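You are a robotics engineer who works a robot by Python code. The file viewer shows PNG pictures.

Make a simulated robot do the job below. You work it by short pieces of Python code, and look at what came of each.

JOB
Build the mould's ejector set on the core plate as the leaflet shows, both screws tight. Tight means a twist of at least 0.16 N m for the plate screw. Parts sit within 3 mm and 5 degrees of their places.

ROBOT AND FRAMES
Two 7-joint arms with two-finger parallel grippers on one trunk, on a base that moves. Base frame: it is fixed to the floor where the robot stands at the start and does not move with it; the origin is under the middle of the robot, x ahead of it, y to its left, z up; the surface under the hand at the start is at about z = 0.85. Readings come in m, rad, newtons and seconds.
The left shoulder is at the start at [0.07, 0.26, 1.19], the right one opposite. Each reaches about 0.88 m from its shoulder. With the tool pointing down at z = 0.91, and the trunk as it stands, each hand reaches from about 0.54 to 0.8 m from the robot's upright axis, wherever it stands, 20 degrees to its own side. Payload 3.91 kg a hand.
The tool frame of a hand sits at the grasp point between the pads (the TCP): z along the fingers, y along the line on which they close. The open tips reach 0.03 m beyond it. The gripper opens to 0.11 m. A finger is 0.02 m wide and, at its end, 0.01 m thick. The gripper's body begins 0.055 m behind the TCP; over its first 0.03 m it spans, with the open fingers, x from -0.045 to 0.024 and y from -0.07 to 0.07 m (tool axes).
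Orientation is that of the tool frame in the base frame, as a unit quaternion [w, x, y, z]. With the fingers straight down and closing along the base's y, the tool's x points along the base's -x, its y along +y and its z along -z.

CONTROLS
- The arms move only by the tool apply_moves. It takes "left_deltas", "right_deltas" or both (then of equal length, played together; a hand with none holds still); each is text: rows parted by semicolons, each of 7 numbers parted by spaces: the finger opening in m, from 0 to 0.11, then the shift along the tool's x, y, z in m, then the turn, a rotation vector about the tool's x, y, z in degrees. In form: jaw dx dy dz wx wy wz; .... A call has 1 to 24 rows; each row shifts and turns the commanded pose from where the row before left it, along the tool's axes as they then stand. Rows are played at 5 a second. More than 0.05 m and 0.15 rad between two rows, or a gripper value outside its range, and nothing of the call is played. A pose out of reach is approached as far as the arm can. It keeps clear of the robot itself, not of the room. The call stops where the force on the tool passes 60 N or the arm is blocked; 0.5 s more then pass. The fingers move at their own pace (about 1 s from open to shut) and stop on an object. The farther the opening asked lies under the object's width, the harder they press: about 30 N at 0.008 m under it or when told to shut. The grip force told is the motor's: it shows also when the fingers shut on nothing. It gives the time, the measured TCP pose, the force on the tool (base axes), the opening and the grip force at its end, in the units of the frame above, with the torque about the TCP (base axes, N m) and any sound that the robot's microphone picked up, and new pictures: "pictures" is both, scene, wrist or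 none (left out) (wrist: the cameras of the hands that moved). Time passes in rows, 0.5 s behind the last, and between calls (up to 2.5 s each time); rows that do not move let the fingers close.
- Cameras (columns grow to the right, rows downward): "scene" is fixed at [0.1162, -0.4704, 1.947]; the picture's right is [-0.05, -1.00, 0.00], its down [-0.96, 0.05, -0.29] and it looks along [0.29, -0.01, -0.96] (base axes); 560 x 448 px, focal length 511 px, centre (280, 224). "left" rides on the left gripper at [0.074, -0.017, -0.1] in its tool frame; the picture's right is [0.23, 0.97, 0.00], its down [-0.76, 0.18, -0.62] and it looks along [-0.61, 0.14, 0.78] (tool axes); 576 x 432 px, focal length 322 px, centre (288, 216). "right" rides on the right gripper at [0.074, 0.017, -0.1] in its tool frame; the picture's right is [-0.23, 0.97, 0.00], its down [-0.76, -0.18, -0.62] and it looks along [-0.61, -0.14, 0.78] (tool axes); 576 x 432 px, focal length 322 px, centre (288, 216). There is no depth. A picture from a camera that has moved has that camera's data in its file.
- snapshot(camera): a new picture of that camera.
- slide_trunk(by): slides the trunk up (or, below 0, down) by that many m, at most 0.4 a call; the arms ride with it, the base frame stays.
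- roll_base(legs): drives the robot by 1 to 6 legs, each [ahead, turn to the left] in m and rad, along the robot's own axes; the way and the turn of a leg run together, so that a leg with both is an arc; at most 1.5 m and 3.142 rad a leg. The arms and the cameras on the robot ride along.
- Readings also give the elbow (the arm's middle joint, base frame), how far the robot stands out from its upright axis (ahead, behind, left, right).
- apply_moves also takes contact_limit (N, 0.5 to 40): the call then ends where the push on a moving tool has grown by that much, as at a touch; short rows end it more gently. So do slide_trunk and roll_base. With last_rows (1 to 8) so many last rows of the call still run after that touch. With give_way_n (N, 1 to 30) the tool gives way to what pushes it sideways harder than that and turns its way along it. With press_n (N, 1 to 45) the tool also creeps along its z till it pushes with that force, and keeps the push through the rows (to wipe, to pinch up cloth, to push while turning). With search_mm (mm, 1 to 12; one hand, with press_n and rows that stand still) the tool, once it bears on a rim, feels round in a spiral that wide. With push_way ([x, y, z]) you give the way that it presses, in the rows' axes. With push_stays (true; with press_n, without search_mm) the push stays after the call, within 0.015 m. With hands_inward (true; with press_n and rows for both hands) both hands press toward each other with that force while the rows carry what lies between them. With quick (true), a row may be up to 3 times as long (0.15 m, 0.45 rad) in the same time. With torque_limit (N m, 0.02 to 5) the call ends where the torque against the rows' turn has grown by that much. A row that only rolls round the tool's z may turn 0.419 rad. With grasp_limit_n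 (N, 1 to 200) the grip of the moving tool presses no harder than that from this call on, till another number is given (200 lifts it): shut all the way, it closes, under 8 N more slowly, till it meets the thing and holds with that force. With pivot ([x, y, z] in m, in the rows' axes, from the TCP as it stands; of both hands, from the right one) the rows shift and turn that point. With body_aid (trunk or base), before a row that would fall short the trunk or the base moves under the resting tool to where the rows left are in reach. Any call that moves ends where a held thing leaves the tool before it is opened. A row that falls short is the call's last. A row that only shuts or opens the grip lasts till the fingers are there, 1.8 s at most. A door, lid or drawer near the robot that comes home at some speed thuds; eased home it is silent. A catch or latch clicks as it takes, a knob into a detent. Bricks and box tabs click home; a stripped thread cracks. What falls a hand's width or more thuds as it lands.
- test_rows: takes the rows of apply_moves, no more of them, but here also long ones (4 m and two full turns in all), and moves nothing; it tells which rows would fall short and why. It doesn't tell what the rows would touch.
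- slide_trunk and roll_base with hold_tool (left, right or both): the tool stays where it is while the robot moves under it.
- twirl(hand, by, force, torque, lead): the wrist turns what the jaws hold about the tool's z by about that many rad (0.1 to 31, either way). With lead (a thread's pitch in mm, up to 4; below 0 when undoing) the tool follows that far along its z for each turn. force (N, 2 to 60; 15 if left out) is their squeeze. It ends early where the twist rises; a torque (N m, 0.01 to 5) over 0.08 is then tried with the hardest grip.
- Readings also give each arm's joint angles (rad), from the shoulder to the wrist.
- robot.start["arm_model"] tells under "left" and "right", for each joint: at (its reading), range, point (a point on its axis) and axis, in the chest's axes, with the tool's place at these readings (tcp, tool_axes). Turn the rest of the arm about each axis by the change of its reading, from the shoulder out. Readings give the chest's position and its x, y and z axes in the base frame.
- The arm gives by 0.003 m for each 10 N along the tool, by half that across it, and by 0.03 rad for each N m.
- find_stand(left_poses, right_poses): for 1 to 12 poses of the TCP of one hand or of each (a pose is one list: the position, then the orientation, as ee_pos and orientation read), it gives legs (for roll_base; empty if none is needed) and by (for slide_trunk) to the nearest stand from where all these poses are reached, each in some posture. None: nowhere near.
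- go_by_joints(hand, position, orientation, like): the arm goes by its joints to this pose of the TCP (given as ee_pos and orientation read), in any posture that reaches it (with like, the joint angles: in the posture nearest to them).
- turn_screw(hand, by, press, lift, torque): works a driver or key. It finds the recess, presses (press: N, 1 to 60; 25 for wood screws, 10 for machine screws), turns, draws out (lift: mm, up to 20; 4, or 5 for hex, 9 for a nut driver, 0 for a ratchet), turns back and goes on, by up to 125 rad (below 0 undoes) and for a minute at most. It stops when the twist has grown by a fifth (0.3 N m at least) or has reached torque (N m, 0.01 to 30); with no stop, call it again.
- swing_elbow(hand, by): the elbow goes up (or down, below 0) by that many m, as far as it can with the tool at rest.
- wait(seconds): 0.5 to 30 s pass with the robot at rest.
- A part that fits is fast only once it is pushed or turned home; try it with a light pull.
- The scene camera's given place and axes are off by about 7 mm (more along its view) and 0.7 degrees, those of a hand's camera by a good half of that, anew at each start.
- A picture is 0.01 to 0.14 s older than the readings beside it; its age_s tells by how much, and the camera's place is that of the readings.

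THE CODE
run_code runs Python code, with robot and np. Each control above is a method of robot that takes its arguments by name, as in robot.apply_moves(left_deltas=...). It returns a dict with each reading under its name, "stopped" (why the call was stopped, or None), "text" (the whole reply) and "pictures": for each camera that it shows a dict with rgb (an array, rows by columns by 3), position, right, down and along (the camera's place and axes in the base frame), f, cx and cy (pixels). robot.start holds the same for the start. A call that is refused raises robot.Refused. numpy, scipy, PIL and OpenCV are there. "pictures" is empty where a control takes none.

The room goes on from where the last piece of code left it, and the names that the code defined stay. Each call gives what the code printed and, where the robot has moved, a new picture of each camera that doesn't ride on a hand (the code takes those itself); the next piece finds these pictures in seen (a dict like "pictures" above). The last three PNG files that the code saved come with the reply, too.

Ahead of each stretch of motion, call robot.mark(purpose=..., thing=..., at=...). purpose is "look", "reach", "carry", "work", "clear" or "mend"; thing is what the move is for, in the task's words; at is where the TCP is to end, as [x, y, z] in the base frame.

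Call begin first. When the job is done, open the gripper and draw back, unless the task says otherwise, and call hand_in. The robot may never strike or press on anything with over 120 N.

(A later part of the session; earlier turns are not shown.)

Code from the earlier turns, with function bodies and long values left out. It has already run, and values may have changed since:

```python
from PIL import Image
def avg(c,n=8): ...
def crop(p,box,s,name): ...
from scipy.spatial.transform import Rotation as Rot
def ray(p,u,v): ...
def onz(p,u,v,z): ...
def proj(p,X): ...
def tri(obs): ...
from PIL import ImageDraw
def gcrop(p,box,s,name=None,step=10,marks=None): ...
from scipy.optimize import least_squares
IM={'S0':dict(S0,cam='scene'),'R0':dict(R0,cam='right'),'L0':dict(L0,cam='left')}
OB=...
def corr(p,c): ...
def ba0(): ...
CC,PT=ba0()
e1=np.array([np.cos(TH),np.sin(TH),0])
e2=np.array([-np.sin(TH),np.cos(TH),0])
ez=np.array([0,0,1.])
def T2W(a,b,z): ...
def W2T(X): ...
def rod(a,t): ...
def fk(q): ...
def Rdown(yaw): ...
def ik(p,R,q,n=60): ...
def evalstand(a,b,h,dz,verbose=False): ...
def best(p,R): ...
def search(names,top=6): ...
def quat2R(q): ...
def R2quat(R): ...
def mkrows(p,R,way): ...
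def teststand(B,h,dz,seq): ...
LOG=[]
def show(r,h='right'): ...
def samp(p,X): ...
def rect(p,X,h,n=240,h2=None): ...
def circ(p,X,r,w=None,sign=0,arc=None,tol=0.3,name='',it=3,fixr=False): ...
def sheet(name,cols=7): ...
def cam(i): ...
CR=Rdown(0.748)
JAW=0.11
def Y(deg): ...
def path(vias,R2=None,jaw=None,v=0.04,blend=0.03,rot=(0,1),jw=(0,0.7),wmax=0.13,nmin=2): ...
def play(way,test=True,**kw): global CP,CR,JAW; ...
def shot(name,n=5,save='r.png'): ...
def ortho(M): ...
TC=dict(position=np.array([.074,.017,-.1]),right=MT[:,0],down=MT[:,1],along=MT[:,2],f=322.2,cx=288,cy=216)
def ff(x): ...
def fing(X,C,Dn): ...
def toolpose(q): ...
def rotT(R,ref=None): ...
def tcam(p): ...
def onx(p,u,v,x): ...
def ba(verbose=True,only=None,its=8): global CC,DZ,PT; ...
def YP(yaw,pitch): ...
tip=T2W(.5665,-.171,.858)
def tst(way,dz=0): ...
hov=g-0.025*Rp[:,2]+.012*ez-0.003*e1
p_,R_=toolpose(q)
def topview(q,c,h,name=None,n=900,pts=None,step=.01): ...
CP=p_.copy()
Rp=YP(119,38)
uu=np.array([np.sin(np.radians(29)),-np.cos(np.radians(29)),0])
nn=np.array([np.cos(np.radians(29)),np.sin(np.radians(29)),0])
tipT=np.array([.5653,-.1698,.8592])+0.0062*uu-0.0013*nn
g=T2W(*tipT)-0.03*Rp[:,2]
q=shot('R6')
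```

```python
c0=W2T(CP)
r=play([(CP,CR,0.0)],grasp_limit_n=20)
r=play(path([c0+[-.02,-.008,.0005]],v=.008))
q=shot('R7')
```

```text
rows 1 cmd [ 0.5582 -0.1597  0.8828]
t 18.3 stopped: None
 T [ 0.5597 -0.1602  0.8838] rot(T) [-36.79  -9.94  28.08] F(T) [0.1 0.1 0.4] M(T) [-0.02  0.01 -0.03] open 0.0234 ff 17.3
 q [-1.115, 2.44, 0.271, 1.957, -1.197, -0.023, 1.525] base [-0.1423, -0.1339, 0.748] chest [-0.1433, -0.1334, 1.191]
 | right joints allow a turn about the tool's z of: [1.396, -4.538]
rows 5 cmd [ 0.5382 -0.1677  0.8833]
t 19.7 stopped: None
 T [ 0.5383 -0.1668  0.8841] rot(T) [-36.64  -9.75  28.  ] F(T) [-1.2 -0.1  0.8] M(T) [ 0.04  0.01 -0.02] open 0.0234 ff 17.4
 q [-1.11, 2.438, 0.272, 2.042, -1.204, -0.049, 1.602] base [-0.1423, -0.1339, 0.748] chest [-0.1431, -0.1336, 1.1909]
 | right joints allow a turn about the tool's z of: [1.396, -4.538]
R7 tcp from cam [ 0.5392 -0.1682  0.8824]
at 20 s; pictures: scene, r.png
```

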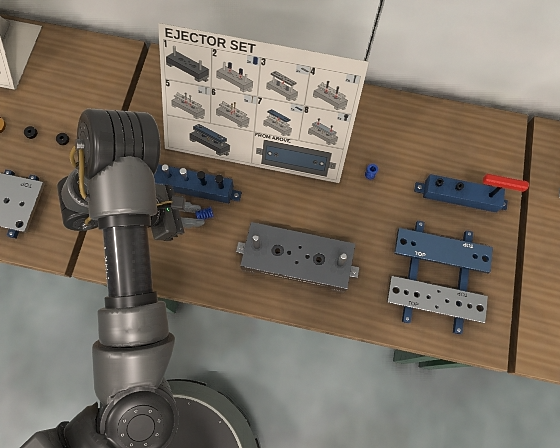

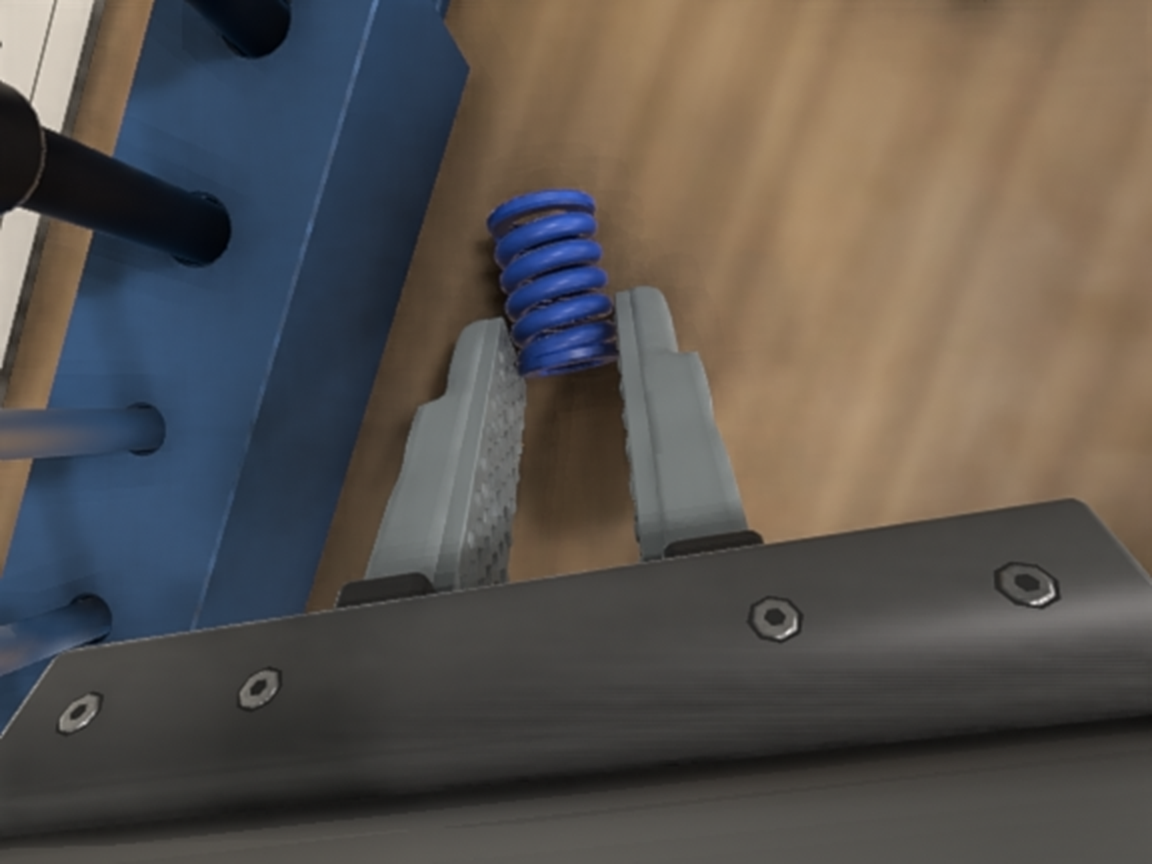

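```python
g=T2W(*(W2T(CP)+0.0105*uu-[0,0,.0008]))
way=[(CP,CR,.030),(CP,CR,.030),(CP+(g-CP)*.4,CR,.03),(CP+(g-CP)*.8,CR,.03),(g,CR,.03),(g,CR,.03),(g,CR,0.0)]
r=play(way,grasp_limit_n=200)
q=shot('R8')
```

```text
rows 7 cmd [ 0.5433 -0.1769  0.8825]
t 22.0 stopped: None
 T [ 0.5447 -0.1761  0.8831] rot(T) [-36.75 -10.27  27.91] F(T) [ 0.4 -0.5  0.5] M(T) [0.04 0.   0.01] open 0.0235 ff 29.9
 q [-1.103, 2.417, 0.255, 2.046, -1.203, -0.073, 1.592] base [-0.1423, -0.1339, 0.748] chest [-0.1432, -0.1335, 1.1909]
 | right joints allow a turn about the tool's z of: [1.396, -4.538]
R8 tcp from cam [ 0.5435 -0.1768  0.8819]
at 22 s; pictures: scene, r.png
```

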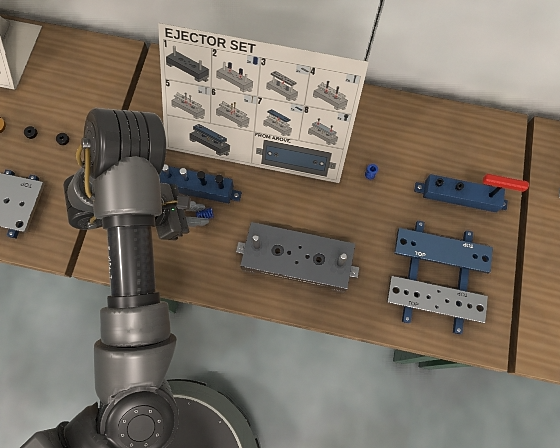

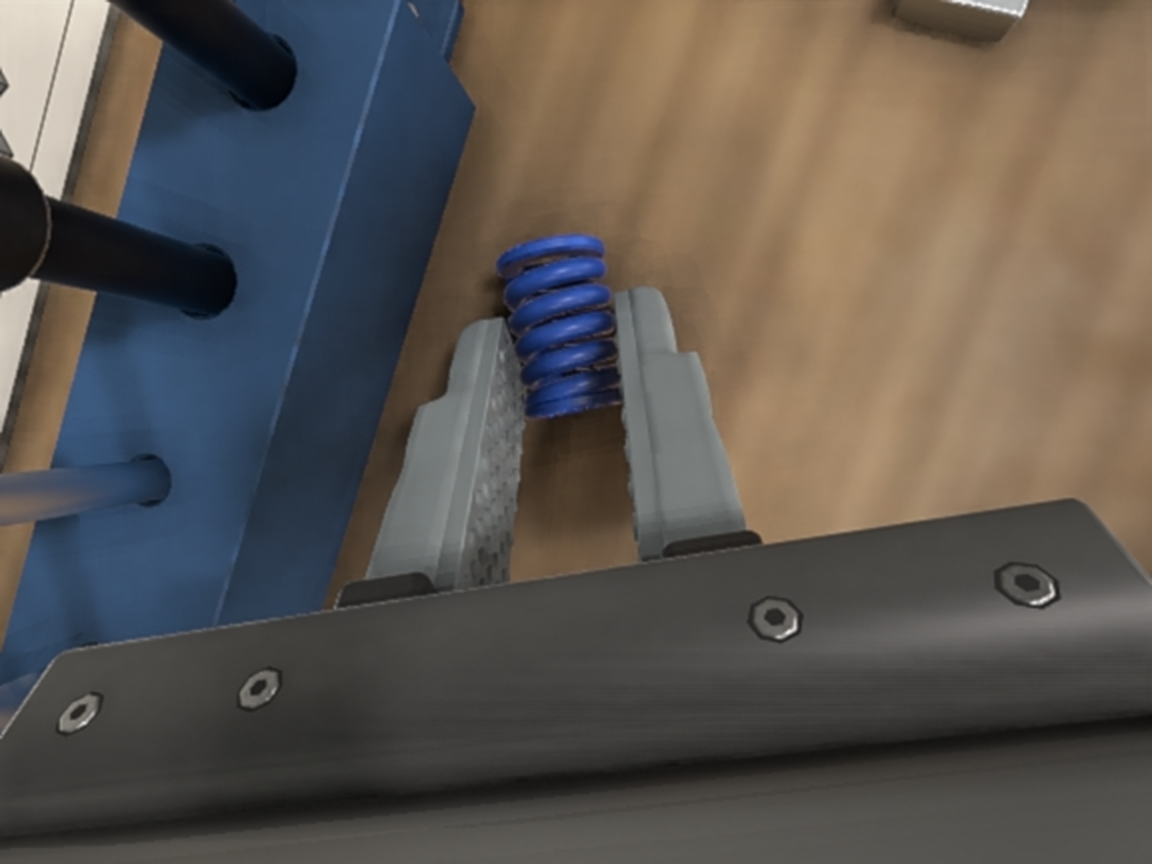

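```python
def camat(p,P,R):
    tc=corr(TC,CC['right']); return dict(p,position=P+R@tc['position'],right=R@tc['right'],down=R@tc['down'],along=R@tc['along'])
OB['R8']={'k_NRb':(237.8,53)}; OB['R7']={'k_NRb':(234.5,34.5)}; OB['R6']={'k_NRb':(276,26)}
for i in ['R6','R7','R8']:
    q=corr(IM[i],CC['right']); print(i,proj(q,PT['k_NRb']),rotT(toolpose(q)[1],IM[i]['CR']))
for i in ['R6','R7','R8']: del OB[i]
Rm=quat2R(LOG[-1]['right_orientation']); print(rotT(Rm))
q=camat(IM['R8'],CP,Rm)
topview(q,(.56,-.193,.8617),.03,'b.png')
q0_=cam('R0'); q4=cam('R4')
for n in ['c_retL','c_retR']:
    for d in (.002,.004,.006):
        X,r_,_=circ(q0_,PT[n]-d*ez,.0058,name=n,sign=1); print(n,d,W2T(X-PT[n])*1e3,r_)
sheet('a.png',6)
topview(q4,W2T(PT['c_retL']),.018,'c.png',700,step=.005)
```

```text
R6 [278.1078  23.4285] [ 0.26 -0.05  0.06]
R7 [233.814   33.5314] [0.41 0.14 0.1 ]
R8 [237.1689  52.797 ] [ 0.54 -0.33  0.12]
[ 0.55 -0.48  0.22]
c_retL 0.002 [-0.8058 -0.1242 -2.    ] 0.005887441489348202
c_retL 0.004 [-0.03   -0.2228 -4.    ] 0.005915691562542676
c_retL 0.006 [ 0.75   -0.3217 -6.    ] 0.005953107155621574
c_retR 0.002 [-0.7665  0.7008 -2.    ] 0.005862043266610406
c_retR 0.004 [ 0.0065  0.1293 -4.    ] 0.005887905905439115
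c_retR 0.006 [ 0.7854 -0.4393 -6.    ] 0.005917549212016513
at 22 s; pictures: b.png, a.png, c.png
```

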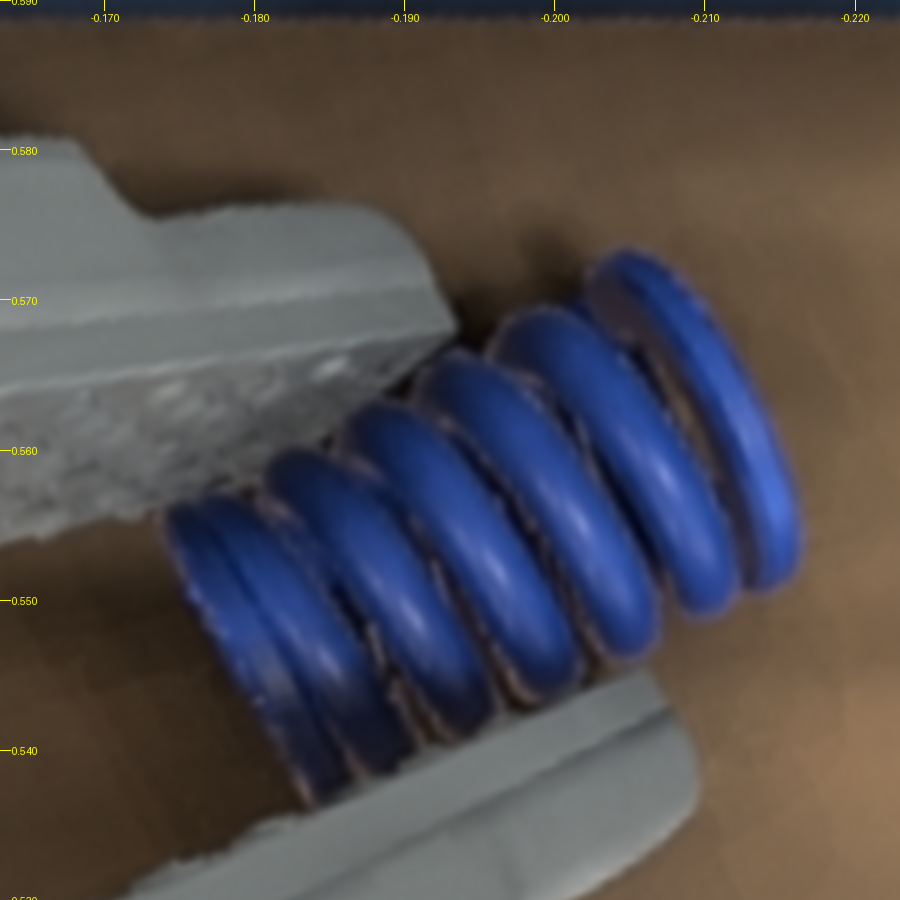

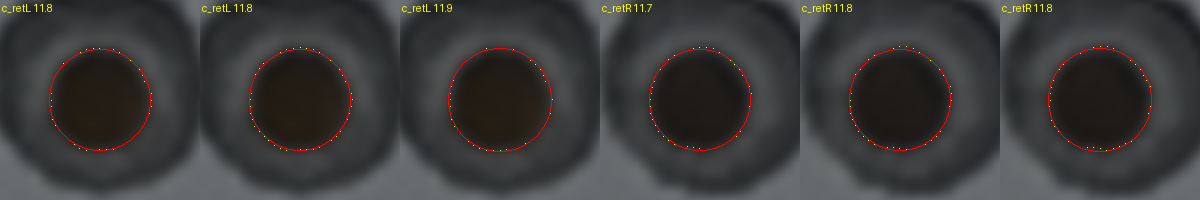

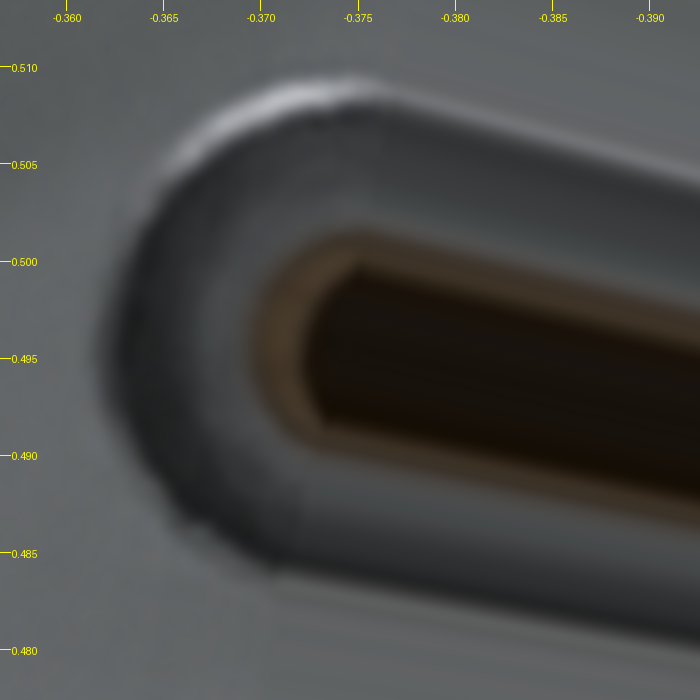

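```python
offS=Rm.T@T2W(*(0.039*uu+[0,0,-.0208])); offS[1]=0; axS=Rm.T@T2W(*uu); print(offS,axS,np.degrees(np.arctan2(axS[0],axS[2])))
def ppath(off,vias,R2,**kw):
    global CP
    keep=CP; CP=keep+CR@off
    try: way=path(vias,R2,**kw)
    finally: CP=keep
    return [(p-R@off,R,j) for p,R,j in way]
cL=W2T(PT['c_retL']); Rpl=YP(140,-np.degrees(np.arctan2(axS[0],axS[2])))
b0=W2T(CP+CR@offS)
way=ppath(offS,[b0+[-.008,0,.085],(.545,-.31,.965),(.525,-.375,.955),(cL[0],cL[1],.935),(cL[0],cL[1],.911)],Rpl,v=.02,blend=[.04,.04,.03,.015],rot=(.1,.8),wmax=.135)
print(len(way))
for p,R,j in way[::2]: print(W2T(p),W2T(p+R@offS),W2T(p+R@[.074,.017,-.1]))
print(robot.test_rows(right_deltas=mkrows(CP,CR,way))['text'])
```

```text
[0.0181 0.     0.0403] [0.7906 0.0038 0.6123] 52.24554096988011
20
[ 0.5428 -0.1769  0.8881] [ 0.5617 -0.2111  0.8675] [ 0.5263 -0.1823  1.0124]
[ 0.5404 -0.1775  0.917 ] [ 0.5591 -0.2111  0.8952] [ 0.5264 -0.1859  1.0415]
[ 0.5399 -0.1871  0.9587] [ 0.5558 -0.2147  0.928 ] [ 0.5471 -0.2202  1.0796]
[ 0.5406 -0.2176  0.9882] [ 0.5519 -0.2376  0.9505] [ 0.5687 -0.2727  1.0974]
[ 0.5432 -0.2584  1.    ] [ 0.5487 -0.2701  0.9577] [ 0.5908 -0.3316  1.0902]
[ 0.5456 -0.2999  1.0058] [ 0.5444 -0.3029  0.9617] [ 0.6097 -0.386   1.0709]
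[ 0.5455 -0.3409  1.004 ] [ 0.5371 -0.3354  0.9609] [ 0.6221 -0.4338  1.0397]
[ 0.5407 -0.3788  0.9938] [ 0.5251 -0.3657  0.9546] [ 0.6249 -0.4719  0.9978]
[ 0.5165 -0.388   0.9756] [ 0.5006 -0.3747  0.9366] [ 0.6009 -0.481   0.9783]
[ 0.5114 -0.3879  0.9533] [ 0.4954 -0.3746  0.9143] [ 0.5957 -0.4809  0.9561]
every row is in reach
at 22 s; pictures: scene
```

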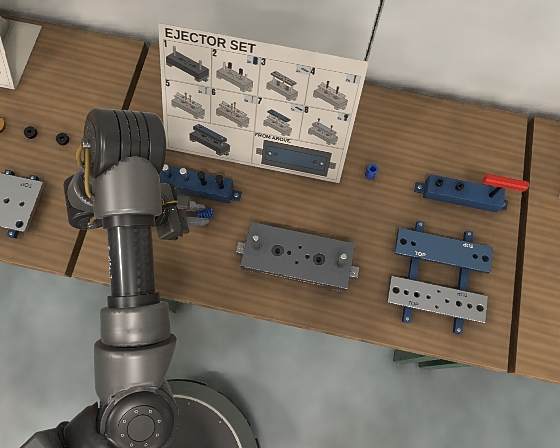

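```python
robot.mark(purpose='carry',thing='first spring',at=(T2W(cL[0],cL[1],.9006)-Rpl@offS).tolist())
r=play(way,test=False)
q=shot('R9'); print(rotT(quat2R(r['right_orientation'])))
S4=avg('scene',10); gcrop(S4,(240,215,330,285),12,'a.png')
```

```text
rows 20 cmd [ 0.5114 -0.3879  0.95  ]
t 26.3 stopped: None
 T [ 0.5137 -0.3879  0.9483] rot(T) [49.07 22.65 46.69] F(T) [ 0.  -0.1 -0.6] M(T) [-0.02  0.   -0.04] open 0.0235 ff 30.3
 q [0.342, 1.925, -1.356, 1.426, -0.89, 1.358, -0.326] base [-0.1423, -0.1339, 0.748] chest [-0.1432, -0.1336, 1.1904]
 | right joints allow a turn about the tool's z of: [3.665, -4.189]
R9 tcp from cam [ 0.5137 -0.3887  0.9486]
[ 0.35 -0.06  0.19]
at 26 s; pictures: scene, r.png, a.png
```

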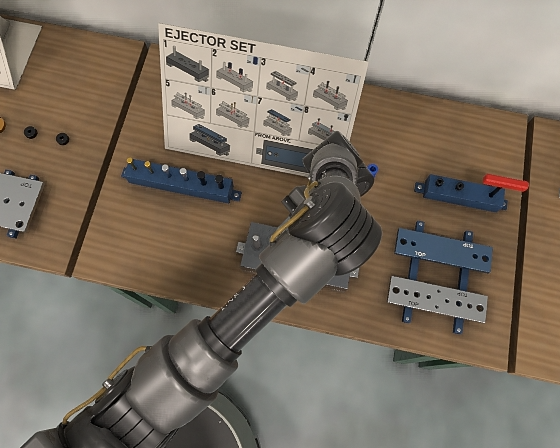

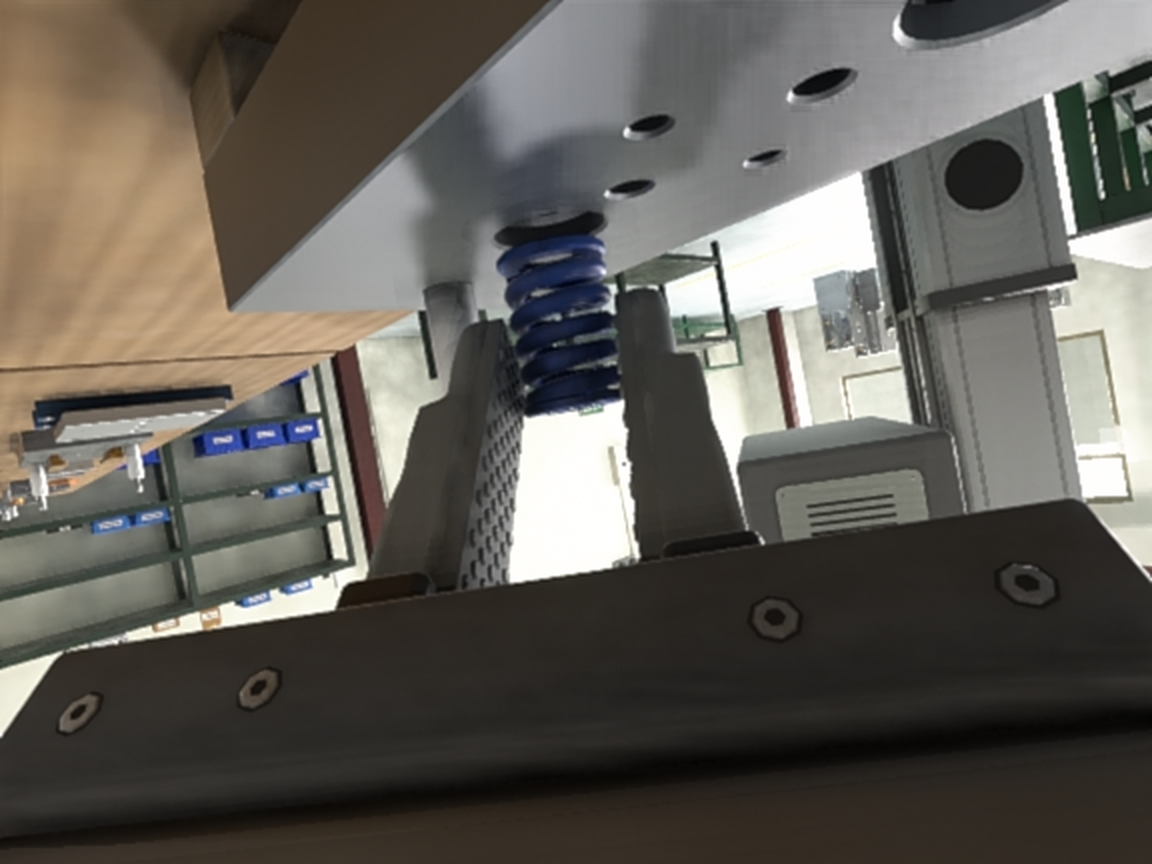

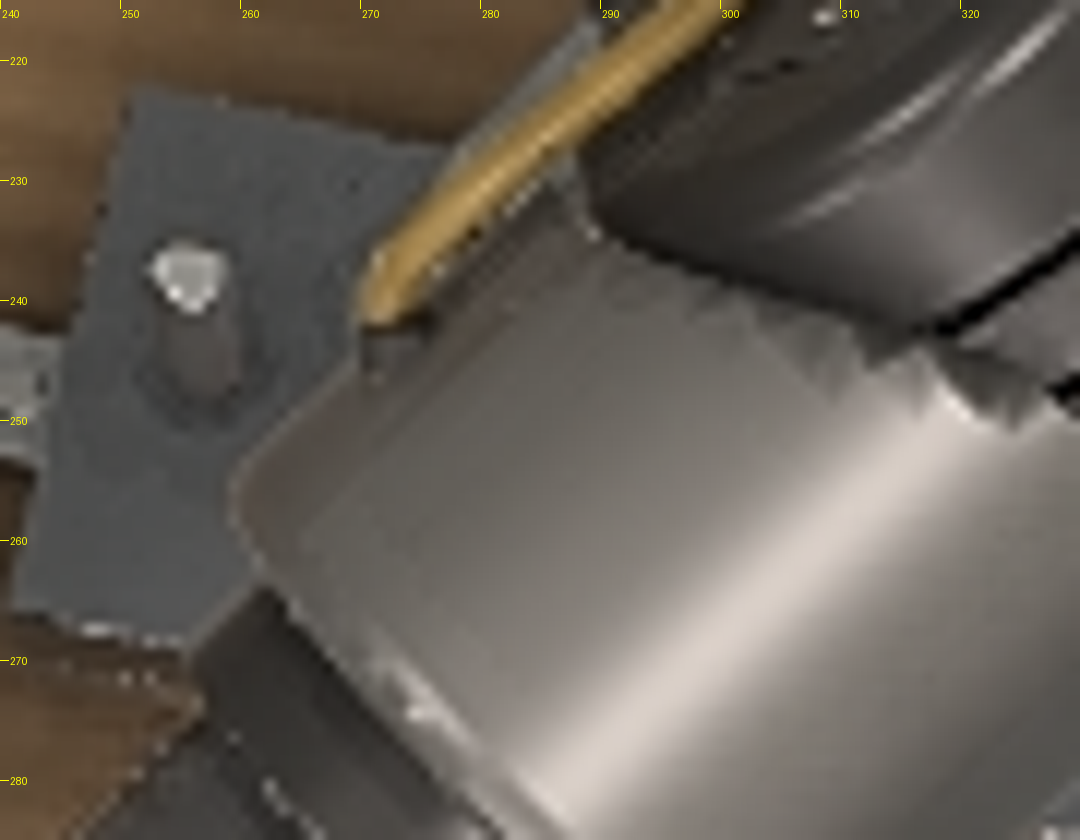

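```python
gcrop(IM['R9'],(235,25,445,150),7,'a.png',marks=[proj(q,PT[n]) for n in ['c_goldF','c_goldN','c_silL','c_silR','c_retL']])
gcrop(IM['R9'],(90,120,150,170),12,'b.png',marks=[proj(q,PT[n]) for n in ['c_FL']])
for n in ['c_goldF','c_goldN','c_silL','c_silR','c_retL','c_retR','c_FL']: print(n,W2T(PT[n]),proj(q,PT[n]))
```

```text
c_goldF [ 0.5133 -0.4198  0.9046] [324.0562  61.4683]
c_goldN [ 0.4791 -0.4195  0.9046] [381.6684  78.3965]
c_silL [ 0.4959 -0.3997  0.9046] [314.9549  93.4911]
c_silR [ 0.4961 -0.4394  0.9046] [409.4464  41.7947]
c_retL [ 0.4954 -0.3746  0.9046] [275.4494 115.3983]
c_retR [ 0.4952 -0.4643  0.9046] [506.1787  -9.0266]
c_FL [ 0.5455 -0.3055  0.9046] [114.6697 154.8878]
at 26 s; pictures: a.png, b.png
```

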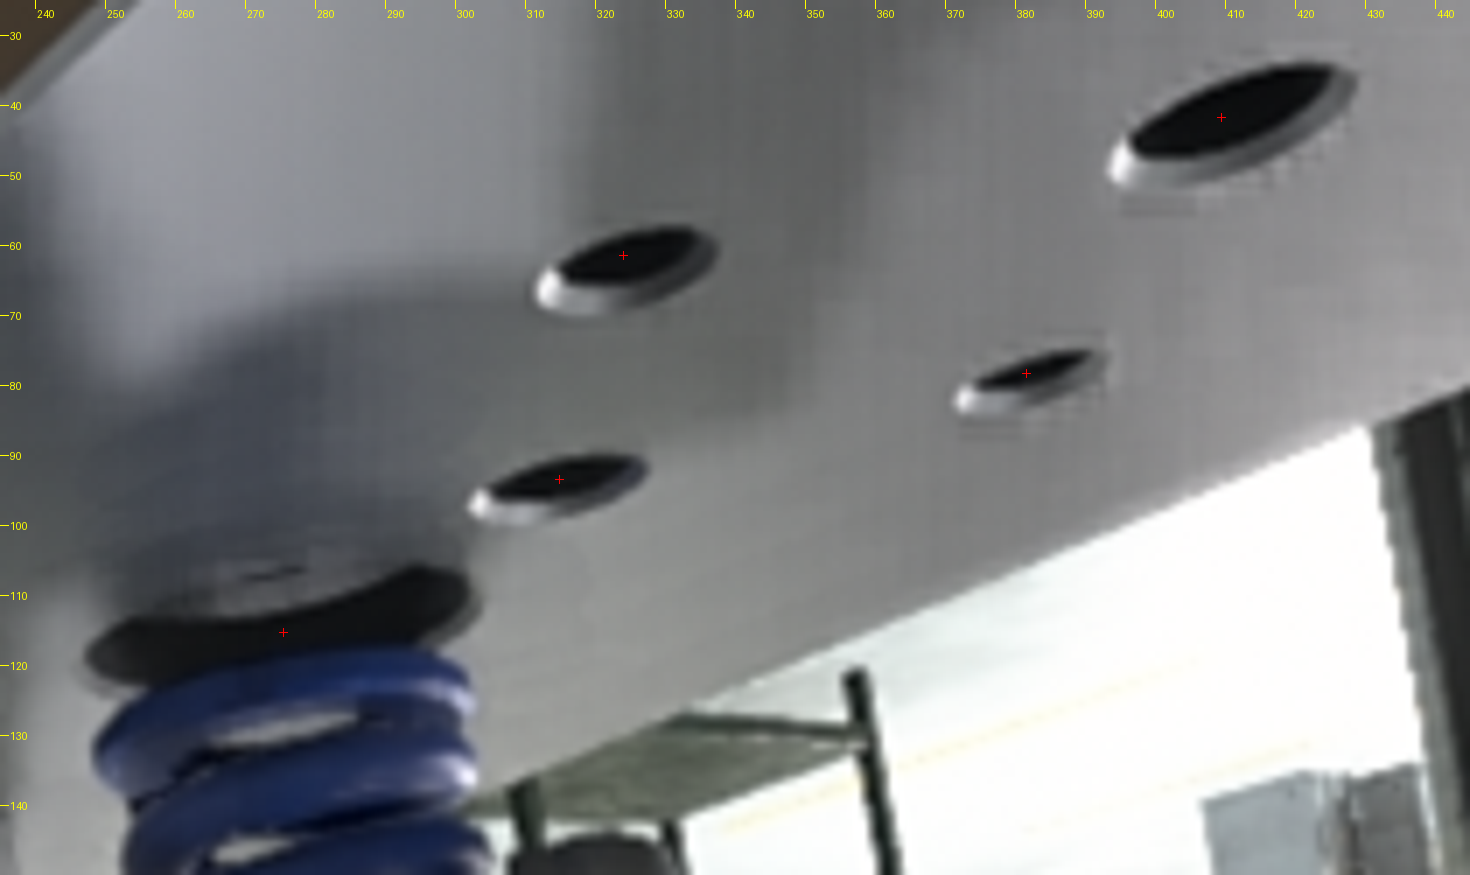

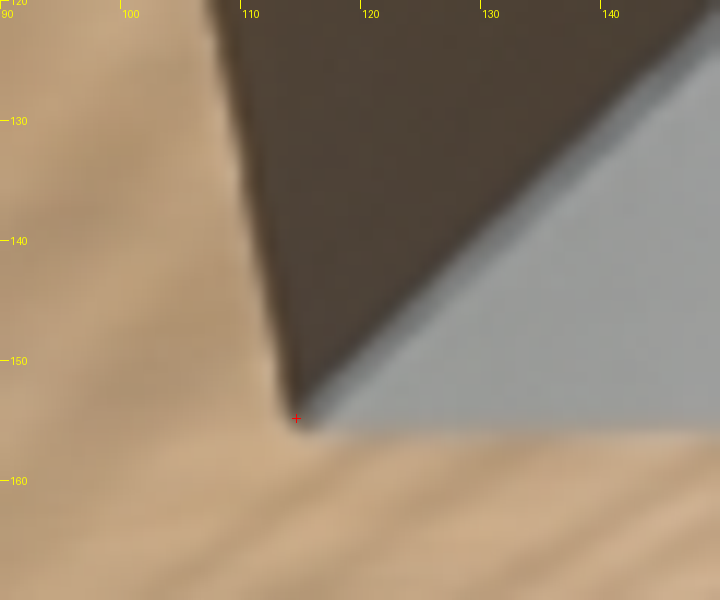

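```python
OB['R9']=dict(c_goldF=(324.6,63.7),c_goldN=(382.3,79.4),c_silL=(314.9,95),c_silR=(411.1,43.1),c_retL=(275.2,115.8),c_FL=(114.6,156))
def coresym(X,C,Dn):
    c=(X['pilL']+X['pilR'])[:2]/2; d=(X['pilL']-X['pilR'])[:2]; d=d/np.linalg.norm(d); n=np.array([d[1],-d[0]]); r=[]
    for a,b in [('c_retL','c_retR'),('c_silL','c_silR'),('c_goldN','c_goldF'),('c_FL','c_NR'),('c_FR','c_NL')]: r+=list(((X[a]+X[b])[:2]/2-c)/.00015)
    r+=[(X['c_retL']-X['c_retR'])[:2]@n/.00015,(X['c_silL']-X['c_silR'])[:2]@n/.00015,(X['c_goldN']-X['c_goldF'])[:2]@d/.00015]
    return np.array(r)
EXTRA=[fing,coresym]
ba(only=('c_','pil','sprR'))
q=cam('R9'); p_,R_=toolpose(q); print('tool',W2T(p_),W2T(CP),rotT(R_)); B=p_+R_@offS; print('bottom',W2T(B),'off',W2T(B-PT['c_retL'])*1e3,'axis',W2T(R_@axS))
th=np.linspace(0,2*np.pi,40); ring=lambda c,r_:c+r_*(np.cos(th)[:,None]*e1+np.sin(th)[:,None]*e2)
gcrop(IM['R9'],(235,95,325,215),10,'a.png',marks=np.vstack([proj(q,ring(B,.0118)),proj(q,ring(B-R_@axS*.0357,.0118))]))
```

```text
chi2 77.7 160 right [ 1.6352 -2.0769  2.0145] [-0.3206  0.2367  0.1973] sd [0.29 0.48 0.64] [0.12 0.1  0.07]
c_FL [ 0.5453 -0.3057  0.905 ] [0.6 0.6 0.9]
c_FR [ 0.5452 -0.5342  0.905 ] [0.8 0.9 0.9]
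c_NL [ 0.4461 -0.3054  0.9049] [0.6 0.6 0.9]
c_NR [ 0.4463 -0.5337  0.9049] [0.8 0.9 0.9]
c_goldF [ 0.5128 -0.4197  0.905 ] [0.6 0.6 0.9]
c_goldN [ 0.4788 -0.4197  0.9049] [0.6 0.6 0.9]
c_retL [ 0.4957 -0.3749  0.9048] [0.5 0.6 0.9]
c_retR [ 0.4956 -0.4645  0.9049] [0.7 0.7 0.9]
c_silL [ 0.4958 -0.3997  0.905 ] [0.6 0.6 0.9]
c_silR [ 0.4958 -0.4397  0.905 ] [0.6 0.7 0.9]
pilL [ 0.4958 -0.3301  0.9689] [0.5 0.6 1. ]
pilR [ 0.4957 -0.5094  0.969 ] [0.7 0.9 1. ]
sprR [ 0.7335 -0.5436  0.8843] [1.3 1.2 1.1]
tool [ 0.5133 -0.3889  0.9482] [ 0.5114 -0.3879  0.95  ] [ 0.33 -0.14  0.26]
bottom [ 0.4974 -0.3753  0.9093] off [ 1.71   -0.4005  4.4329] axis [ 0.0001  0.0029 -1.    ]
at 26 s; pictures: a.png
```

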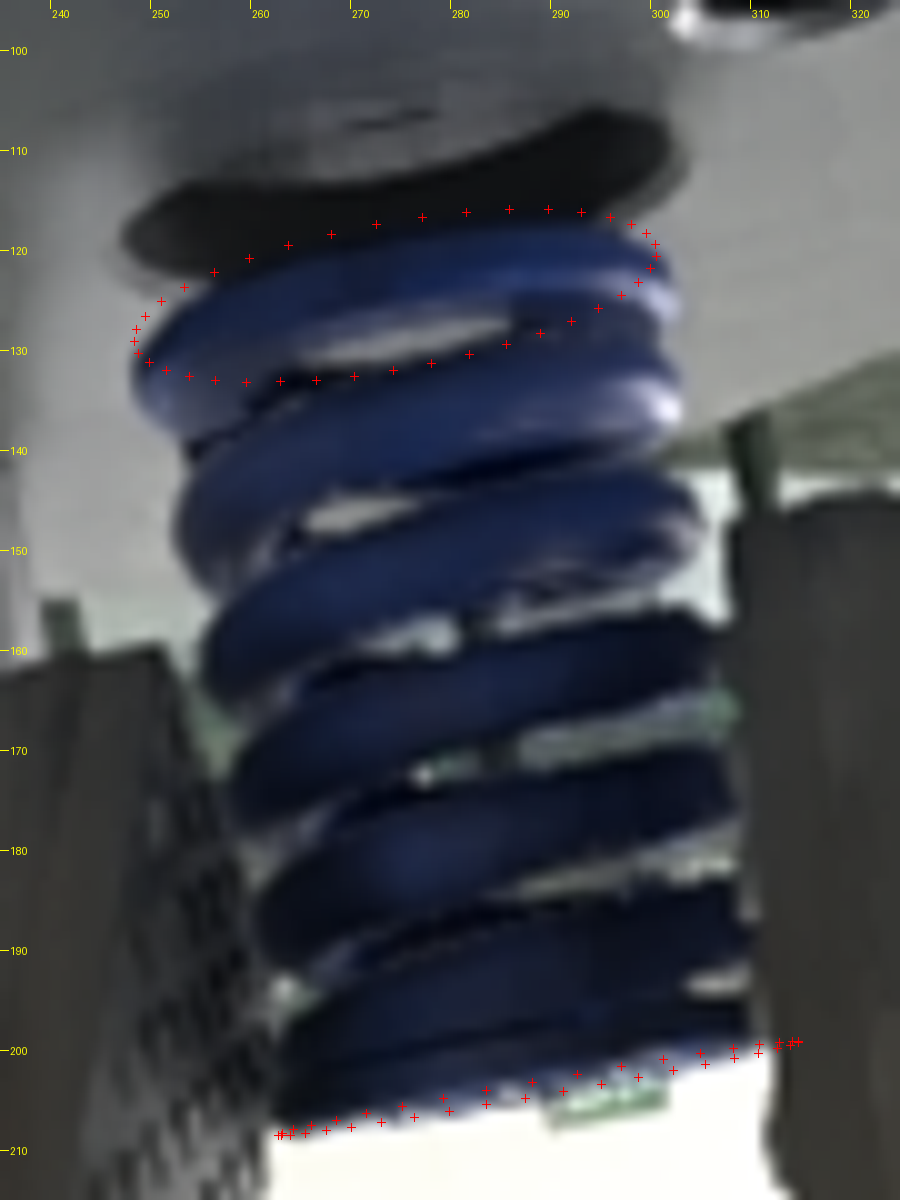

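```python
CP=p_.copy(); c0=W2T(CP)
r=play(path([c0+[-.0015,.0003,-.002],c0+[-.0015,.0003,-.0095]],v=.003,blend=.001),contact_limit=5)
q=shot('R10')
def pnp(i,obs,sn=(.001,.12)):
    q=corr(IM[i],CC['right']); X=np.array([PT[n] if isinstance(n,str) else n for n,_ in obs]); uv=np.array([u for _,u in obs])
    s=least_squares(lambda d:np.r_[(proj(corr(q,d),X)-uv).ravel()/.35,d/np.r_[[sn[0]]*3,[np.radians(sn[1])]*3]],np.zeros(6),x_scale=1e-3,loss='soft_l1',f_scale=2)
    print('pnp res',np.round(np.abs(s.fun[:-6]).max()*.35,2),'d',np.round(s.x[:3]*1e3,1)); return corr(q,s.x)
p2,R2_=toolpose(q); print('bottom',W2T(p2+R2_@offS-PT['c_retL'])*1e3,W2T(np.array(r['right_ee_pos'])+R2_@offS-PT['c_retL'])*1e3)
gcrop(IM['R10'],(235,95,325,215),8,'a.png')
```

```text
rows 6 cmd [ 0.5118 -0.3886  0.9387]
t 28.4 stopped: None
 T [ 0.5109 -0.3873  0.9394] rot(T) [48.85 22.61 46.67] F(T) [ 1.7 -0.5 -0.6] M(T) [-0.02 -0.06  0.03] open 0.0235 ff 29.8
 q [0.38, 1.913, -1.388, 1.429, -0.885, 1.333, -0.316] base [-0.1423, -0.1339, 0.748] chest [-0.1422, -0.1341, 1.1902]
 | right joints allow a turn about the tool's z of: [3.665, -4.189]
R10 tcp from cam [ 0.5123 -0.3891  0.9384]
bottom [ 0.644  -0.8406 -5.5433] [-0.6551  1.0859 -4.4625]
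at 28 s; pictures: scene, r.png, a.png
```

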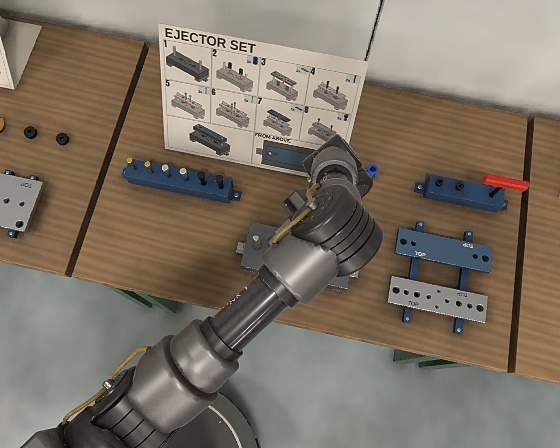

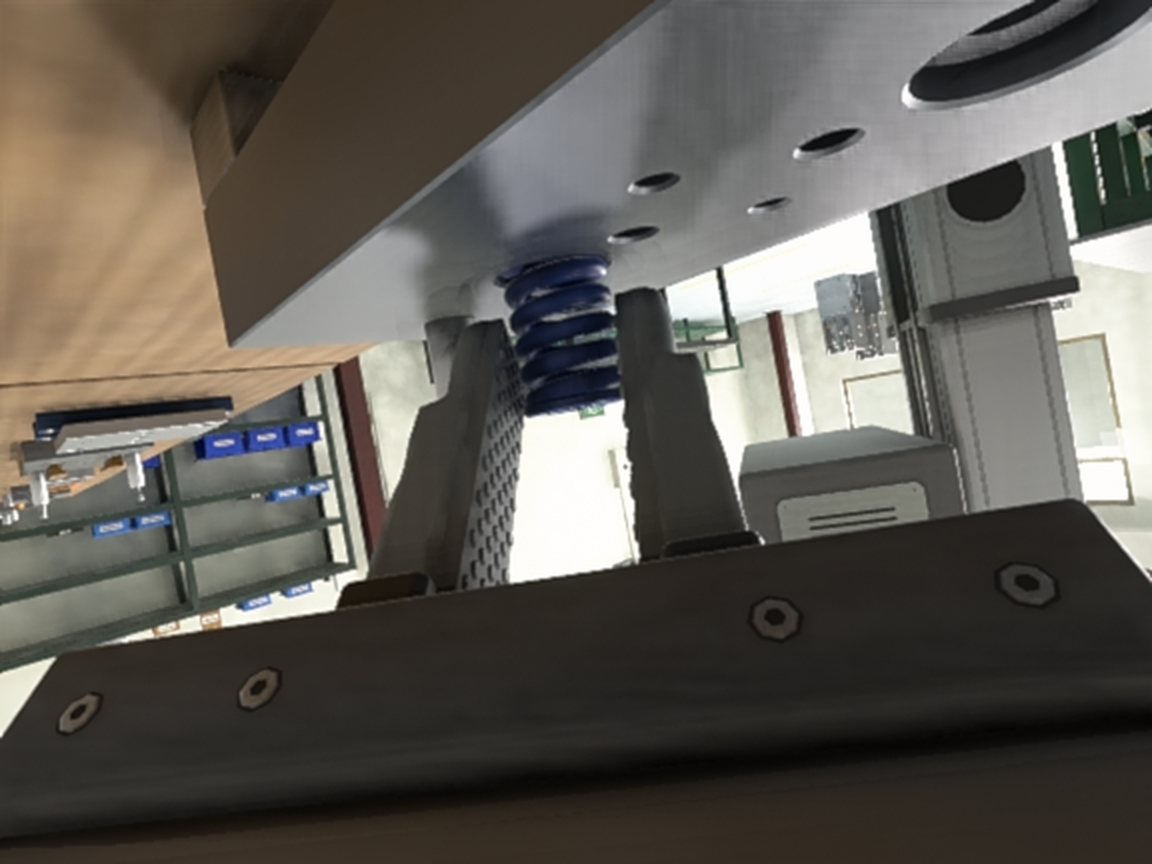

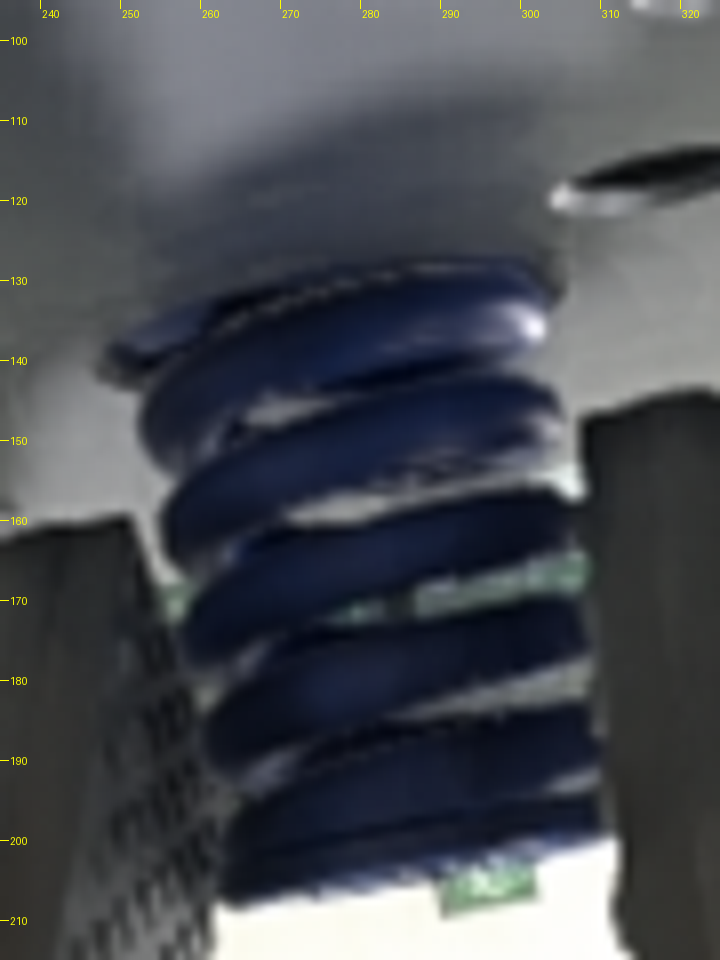

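```python
def boxpts(x,y,z,h=.008):
    g=[np.linspace(a,b,max(2,int(np.ceil((b-a)/h))+1)) for a,b in (x,y,z)]; P=np.stack(np.meshgrid(*g,indexing='ij'),-1).reshape(-1,3)
    m=np.zeros(len(P),bool)
    for k,(a,b) in enumerate((x,y,z)): m|=np.isclose(P[:,k],a)|np.isclose(P[:,k],b)
    return P[m]
BODY=np.vstack([boxpts((-.045,.024),(-.056,.056),(-.13,-.055)),boxpts((.024,.095),(-.005,.04),(-.13,-.08))]+[np.array([[.055*np.cos(t),.055*np.sin(t),z] for t in np.linspace(0,6.28,30) for z in np.arange(-.25,-.12,.015)])])
def hand(j):
    F=np.vstack([boxpts((-.01,.01),(j/2,j/2+.01),(0,.03),.004),boxpts((-.01,.01),(j/2,j/2+.015),(-.055,0),.005)]); return np.vstack([F,F*[1,-1,1]]),BODY
OBST={'core':('b',(.446,.546),(-.535,-.305),(.85,.905)),'pilL':('c',.4958,-.3301,.0075,.969),'pilR':('c',.4957,-.5094,.0075,.969),'rack':('b',(.594,.638),(-.24,0),(.85,.893)),'table':('b',(.35,1.0),(-2,1),(.8,.85)),
 'srack':('b',(.70,.745),(-.835,-.665),(.85,.895)),'key':('b',(.71,.735),(-.862,-.76),(.89,.98)),'scr':('b',(.712,.73),(-.745,-.685),(.89,.912)),'grey':('b',(.44,.50),(-.83,-.62),(.85,.881)),'blue':('b',(.55,.61),(-.83,-.62),(.85,.882))}
for n in ['gold1','gold2','sil1','sil2','blk1','blk2']: OBST[n]=('c',*W2T(PT[n])[:2],.009,.94)
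OBST['sprLset']=('c',.4957,-.3749,.012,.937)
def dist(Q,o):
    if o[0]=='b': lo=np.array([v[0] for v in o[1:]]); hi=np.array([v[1] for v in o[1:]]); d=np.maximum(lo-Q,Q-hi); return np.linalg.norm(np.maximum(d,0),axis=1)+np.minimum(d.max(1),0)
    d=np.stack([np.hypot(Q[:,0]-o[1],Q[:,1]-o[2])-o[3],Q[:,2]-o[4]],1); return np.linalg.norm(np.maximum(d,0),axis=1)+np.minimum(d.max(1),0)
def dleaf(Q):
    nrm=np.array([-.245,0,.157]); nrm/=np.linalg.norm(nrm); d=np.stack([(Q-[.696,0,.85])@nrm,np.maximum(-.481-Q[:,1],Q[:,1]+.058),Q[:,2]-1.1],1); return np.linalg.norm(np.maximum(d,0),axis=1)+np.minimum(d.max(1),0)
MW=np.stack([e1,e2,ez],1)
def clear(way,held=None,lim=.015):
    out={}; prev=(CP,CR,JAW)
    for k,(p,R,j) in enumerate(way):
        for t in (.33,.66,1):
            pp=prev[0]+(p-prev[0])*t; RR=prev[1]@Rot.from_rotvec(Rot.from_matrix(prev[1].T@R).as_rotvec()*t).as_matrix()
            for nm,G in zip(('finger','body','held'),hand(max(j,.012) if held is None else held[0])+(() if held is None else (held[1],))):
                Q=(pp+G@RR.T)@MW
                for n,o in list(OBST.items())+[('leaf',None)]:
                    d=(dleaf(Q) if o is None else dist(Q,o)).min()
                    if d<lim and d<out.get((nm,n),(9,))[0]: out[(nm,n)]=(d,k+1)
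        prev=(p,R,j)
    print('clearance mm:',{a+'-'+b:(round(v[0]*1e3,1),v[1]) for (a,b),v in out.items()}); return out
sR=W2T(PT['sprR']); c0=W2T(CP)
robot.mark(purpose='clear',thing='first spring',at=T2W(*(c0+[.018,-.015,.045])).tolist())
r=play([(CP,CR,.036)])
way=path([c0+[.018,-.015,.05],(.69,-.55,1.03),(sR[0],sR[1],.985),(sR[0],sR[1],.945)],Y(90),0.04,blend=[.025,.06,.02],rot=(.12,.85),v=.035,jw=(.2,.6))
print(len(way)); clear(way); print(robot.test_rows(right_deltas=mkrows(CP,CR,way))['text'])
q=shot('R11')
```

```text
rows 1 cmd [ 0.5118 -0.3886  0.9387]
t 29.2 stopped: None
 T [ 0.5109 -0.3863  0.939 ] rot(T) [48.85 22.61 46.67] F(T) [ 0.9 -0.1 -0.1] M(T) [ 0.03 -0.02  0.01] open 0.0366 ff 0.0
 q [0.386, 1.915, -1.389, 1.435, -0.885, 1.332, -0.314] base [-0.1423, -0.1339, 0.748] chest [-0.1424, -0.1338, 1.1902]
 | right joints allow a turn about the tool's z of: [3.665, -4.189]
16
clearance mm: {'finger-core': (np.float64(10.1), 1), 'finger-pilL': (np.float64(14.7), 1), 'finger-sprLset': (np.float64(5.9), 1)}
every row is in reach
R11 tcp from cam [ 0.5097 -0.3879  0.94  ]
at 29 s; pictures: scene, r.png
```

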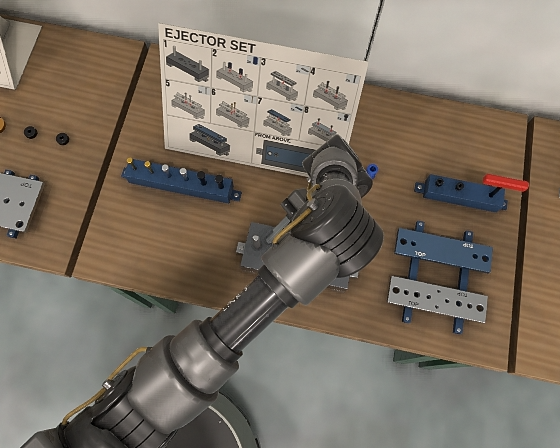

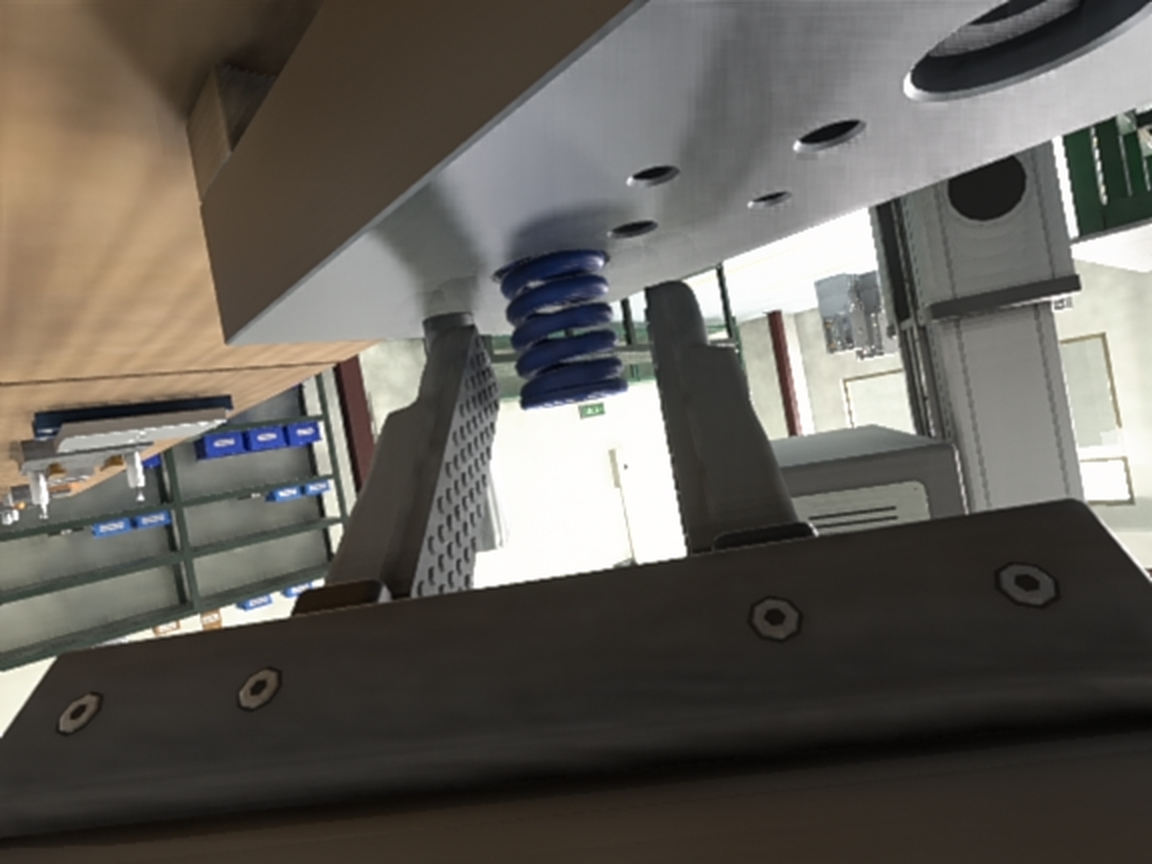

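```python
robot.mark(purpose='reach',thing='second spring',at=T2W(sR[0],sR[1],.889).tolist())
r=play(way,test=False); q=shot('R12')
S5=avg('scene',10); gcrop(S5,(230,200,380,300),8,'a.png')
```

```text
rows 16 cmd [ 0.7335 -0.5436  0.945 ]
t 32.8 stopped: None
 T [ 0.7319 -0.5412  0.9478] rot(T) [ 0.71 -0.4   0.36] F(T) [ 0.6 -0.4 -0.1] M(T) [ 0.01 -0.03  0.02] open 0.0408 ff 0.2
 q [-0.225, 1.785, -0.908, 0.651, -0.813, 0.988, 0.422] base [-0.1423, -0.1339, 0.748] chest [-0.1424, -0.1337, 1.1902]
 | right joints allow a turn about the tool's z of: [2.793, -5.061]
R12 tcp from cam [ 0.7319 -0.5413  0.9457]
at 33 s; pictures: scene, r.png, a.png
```

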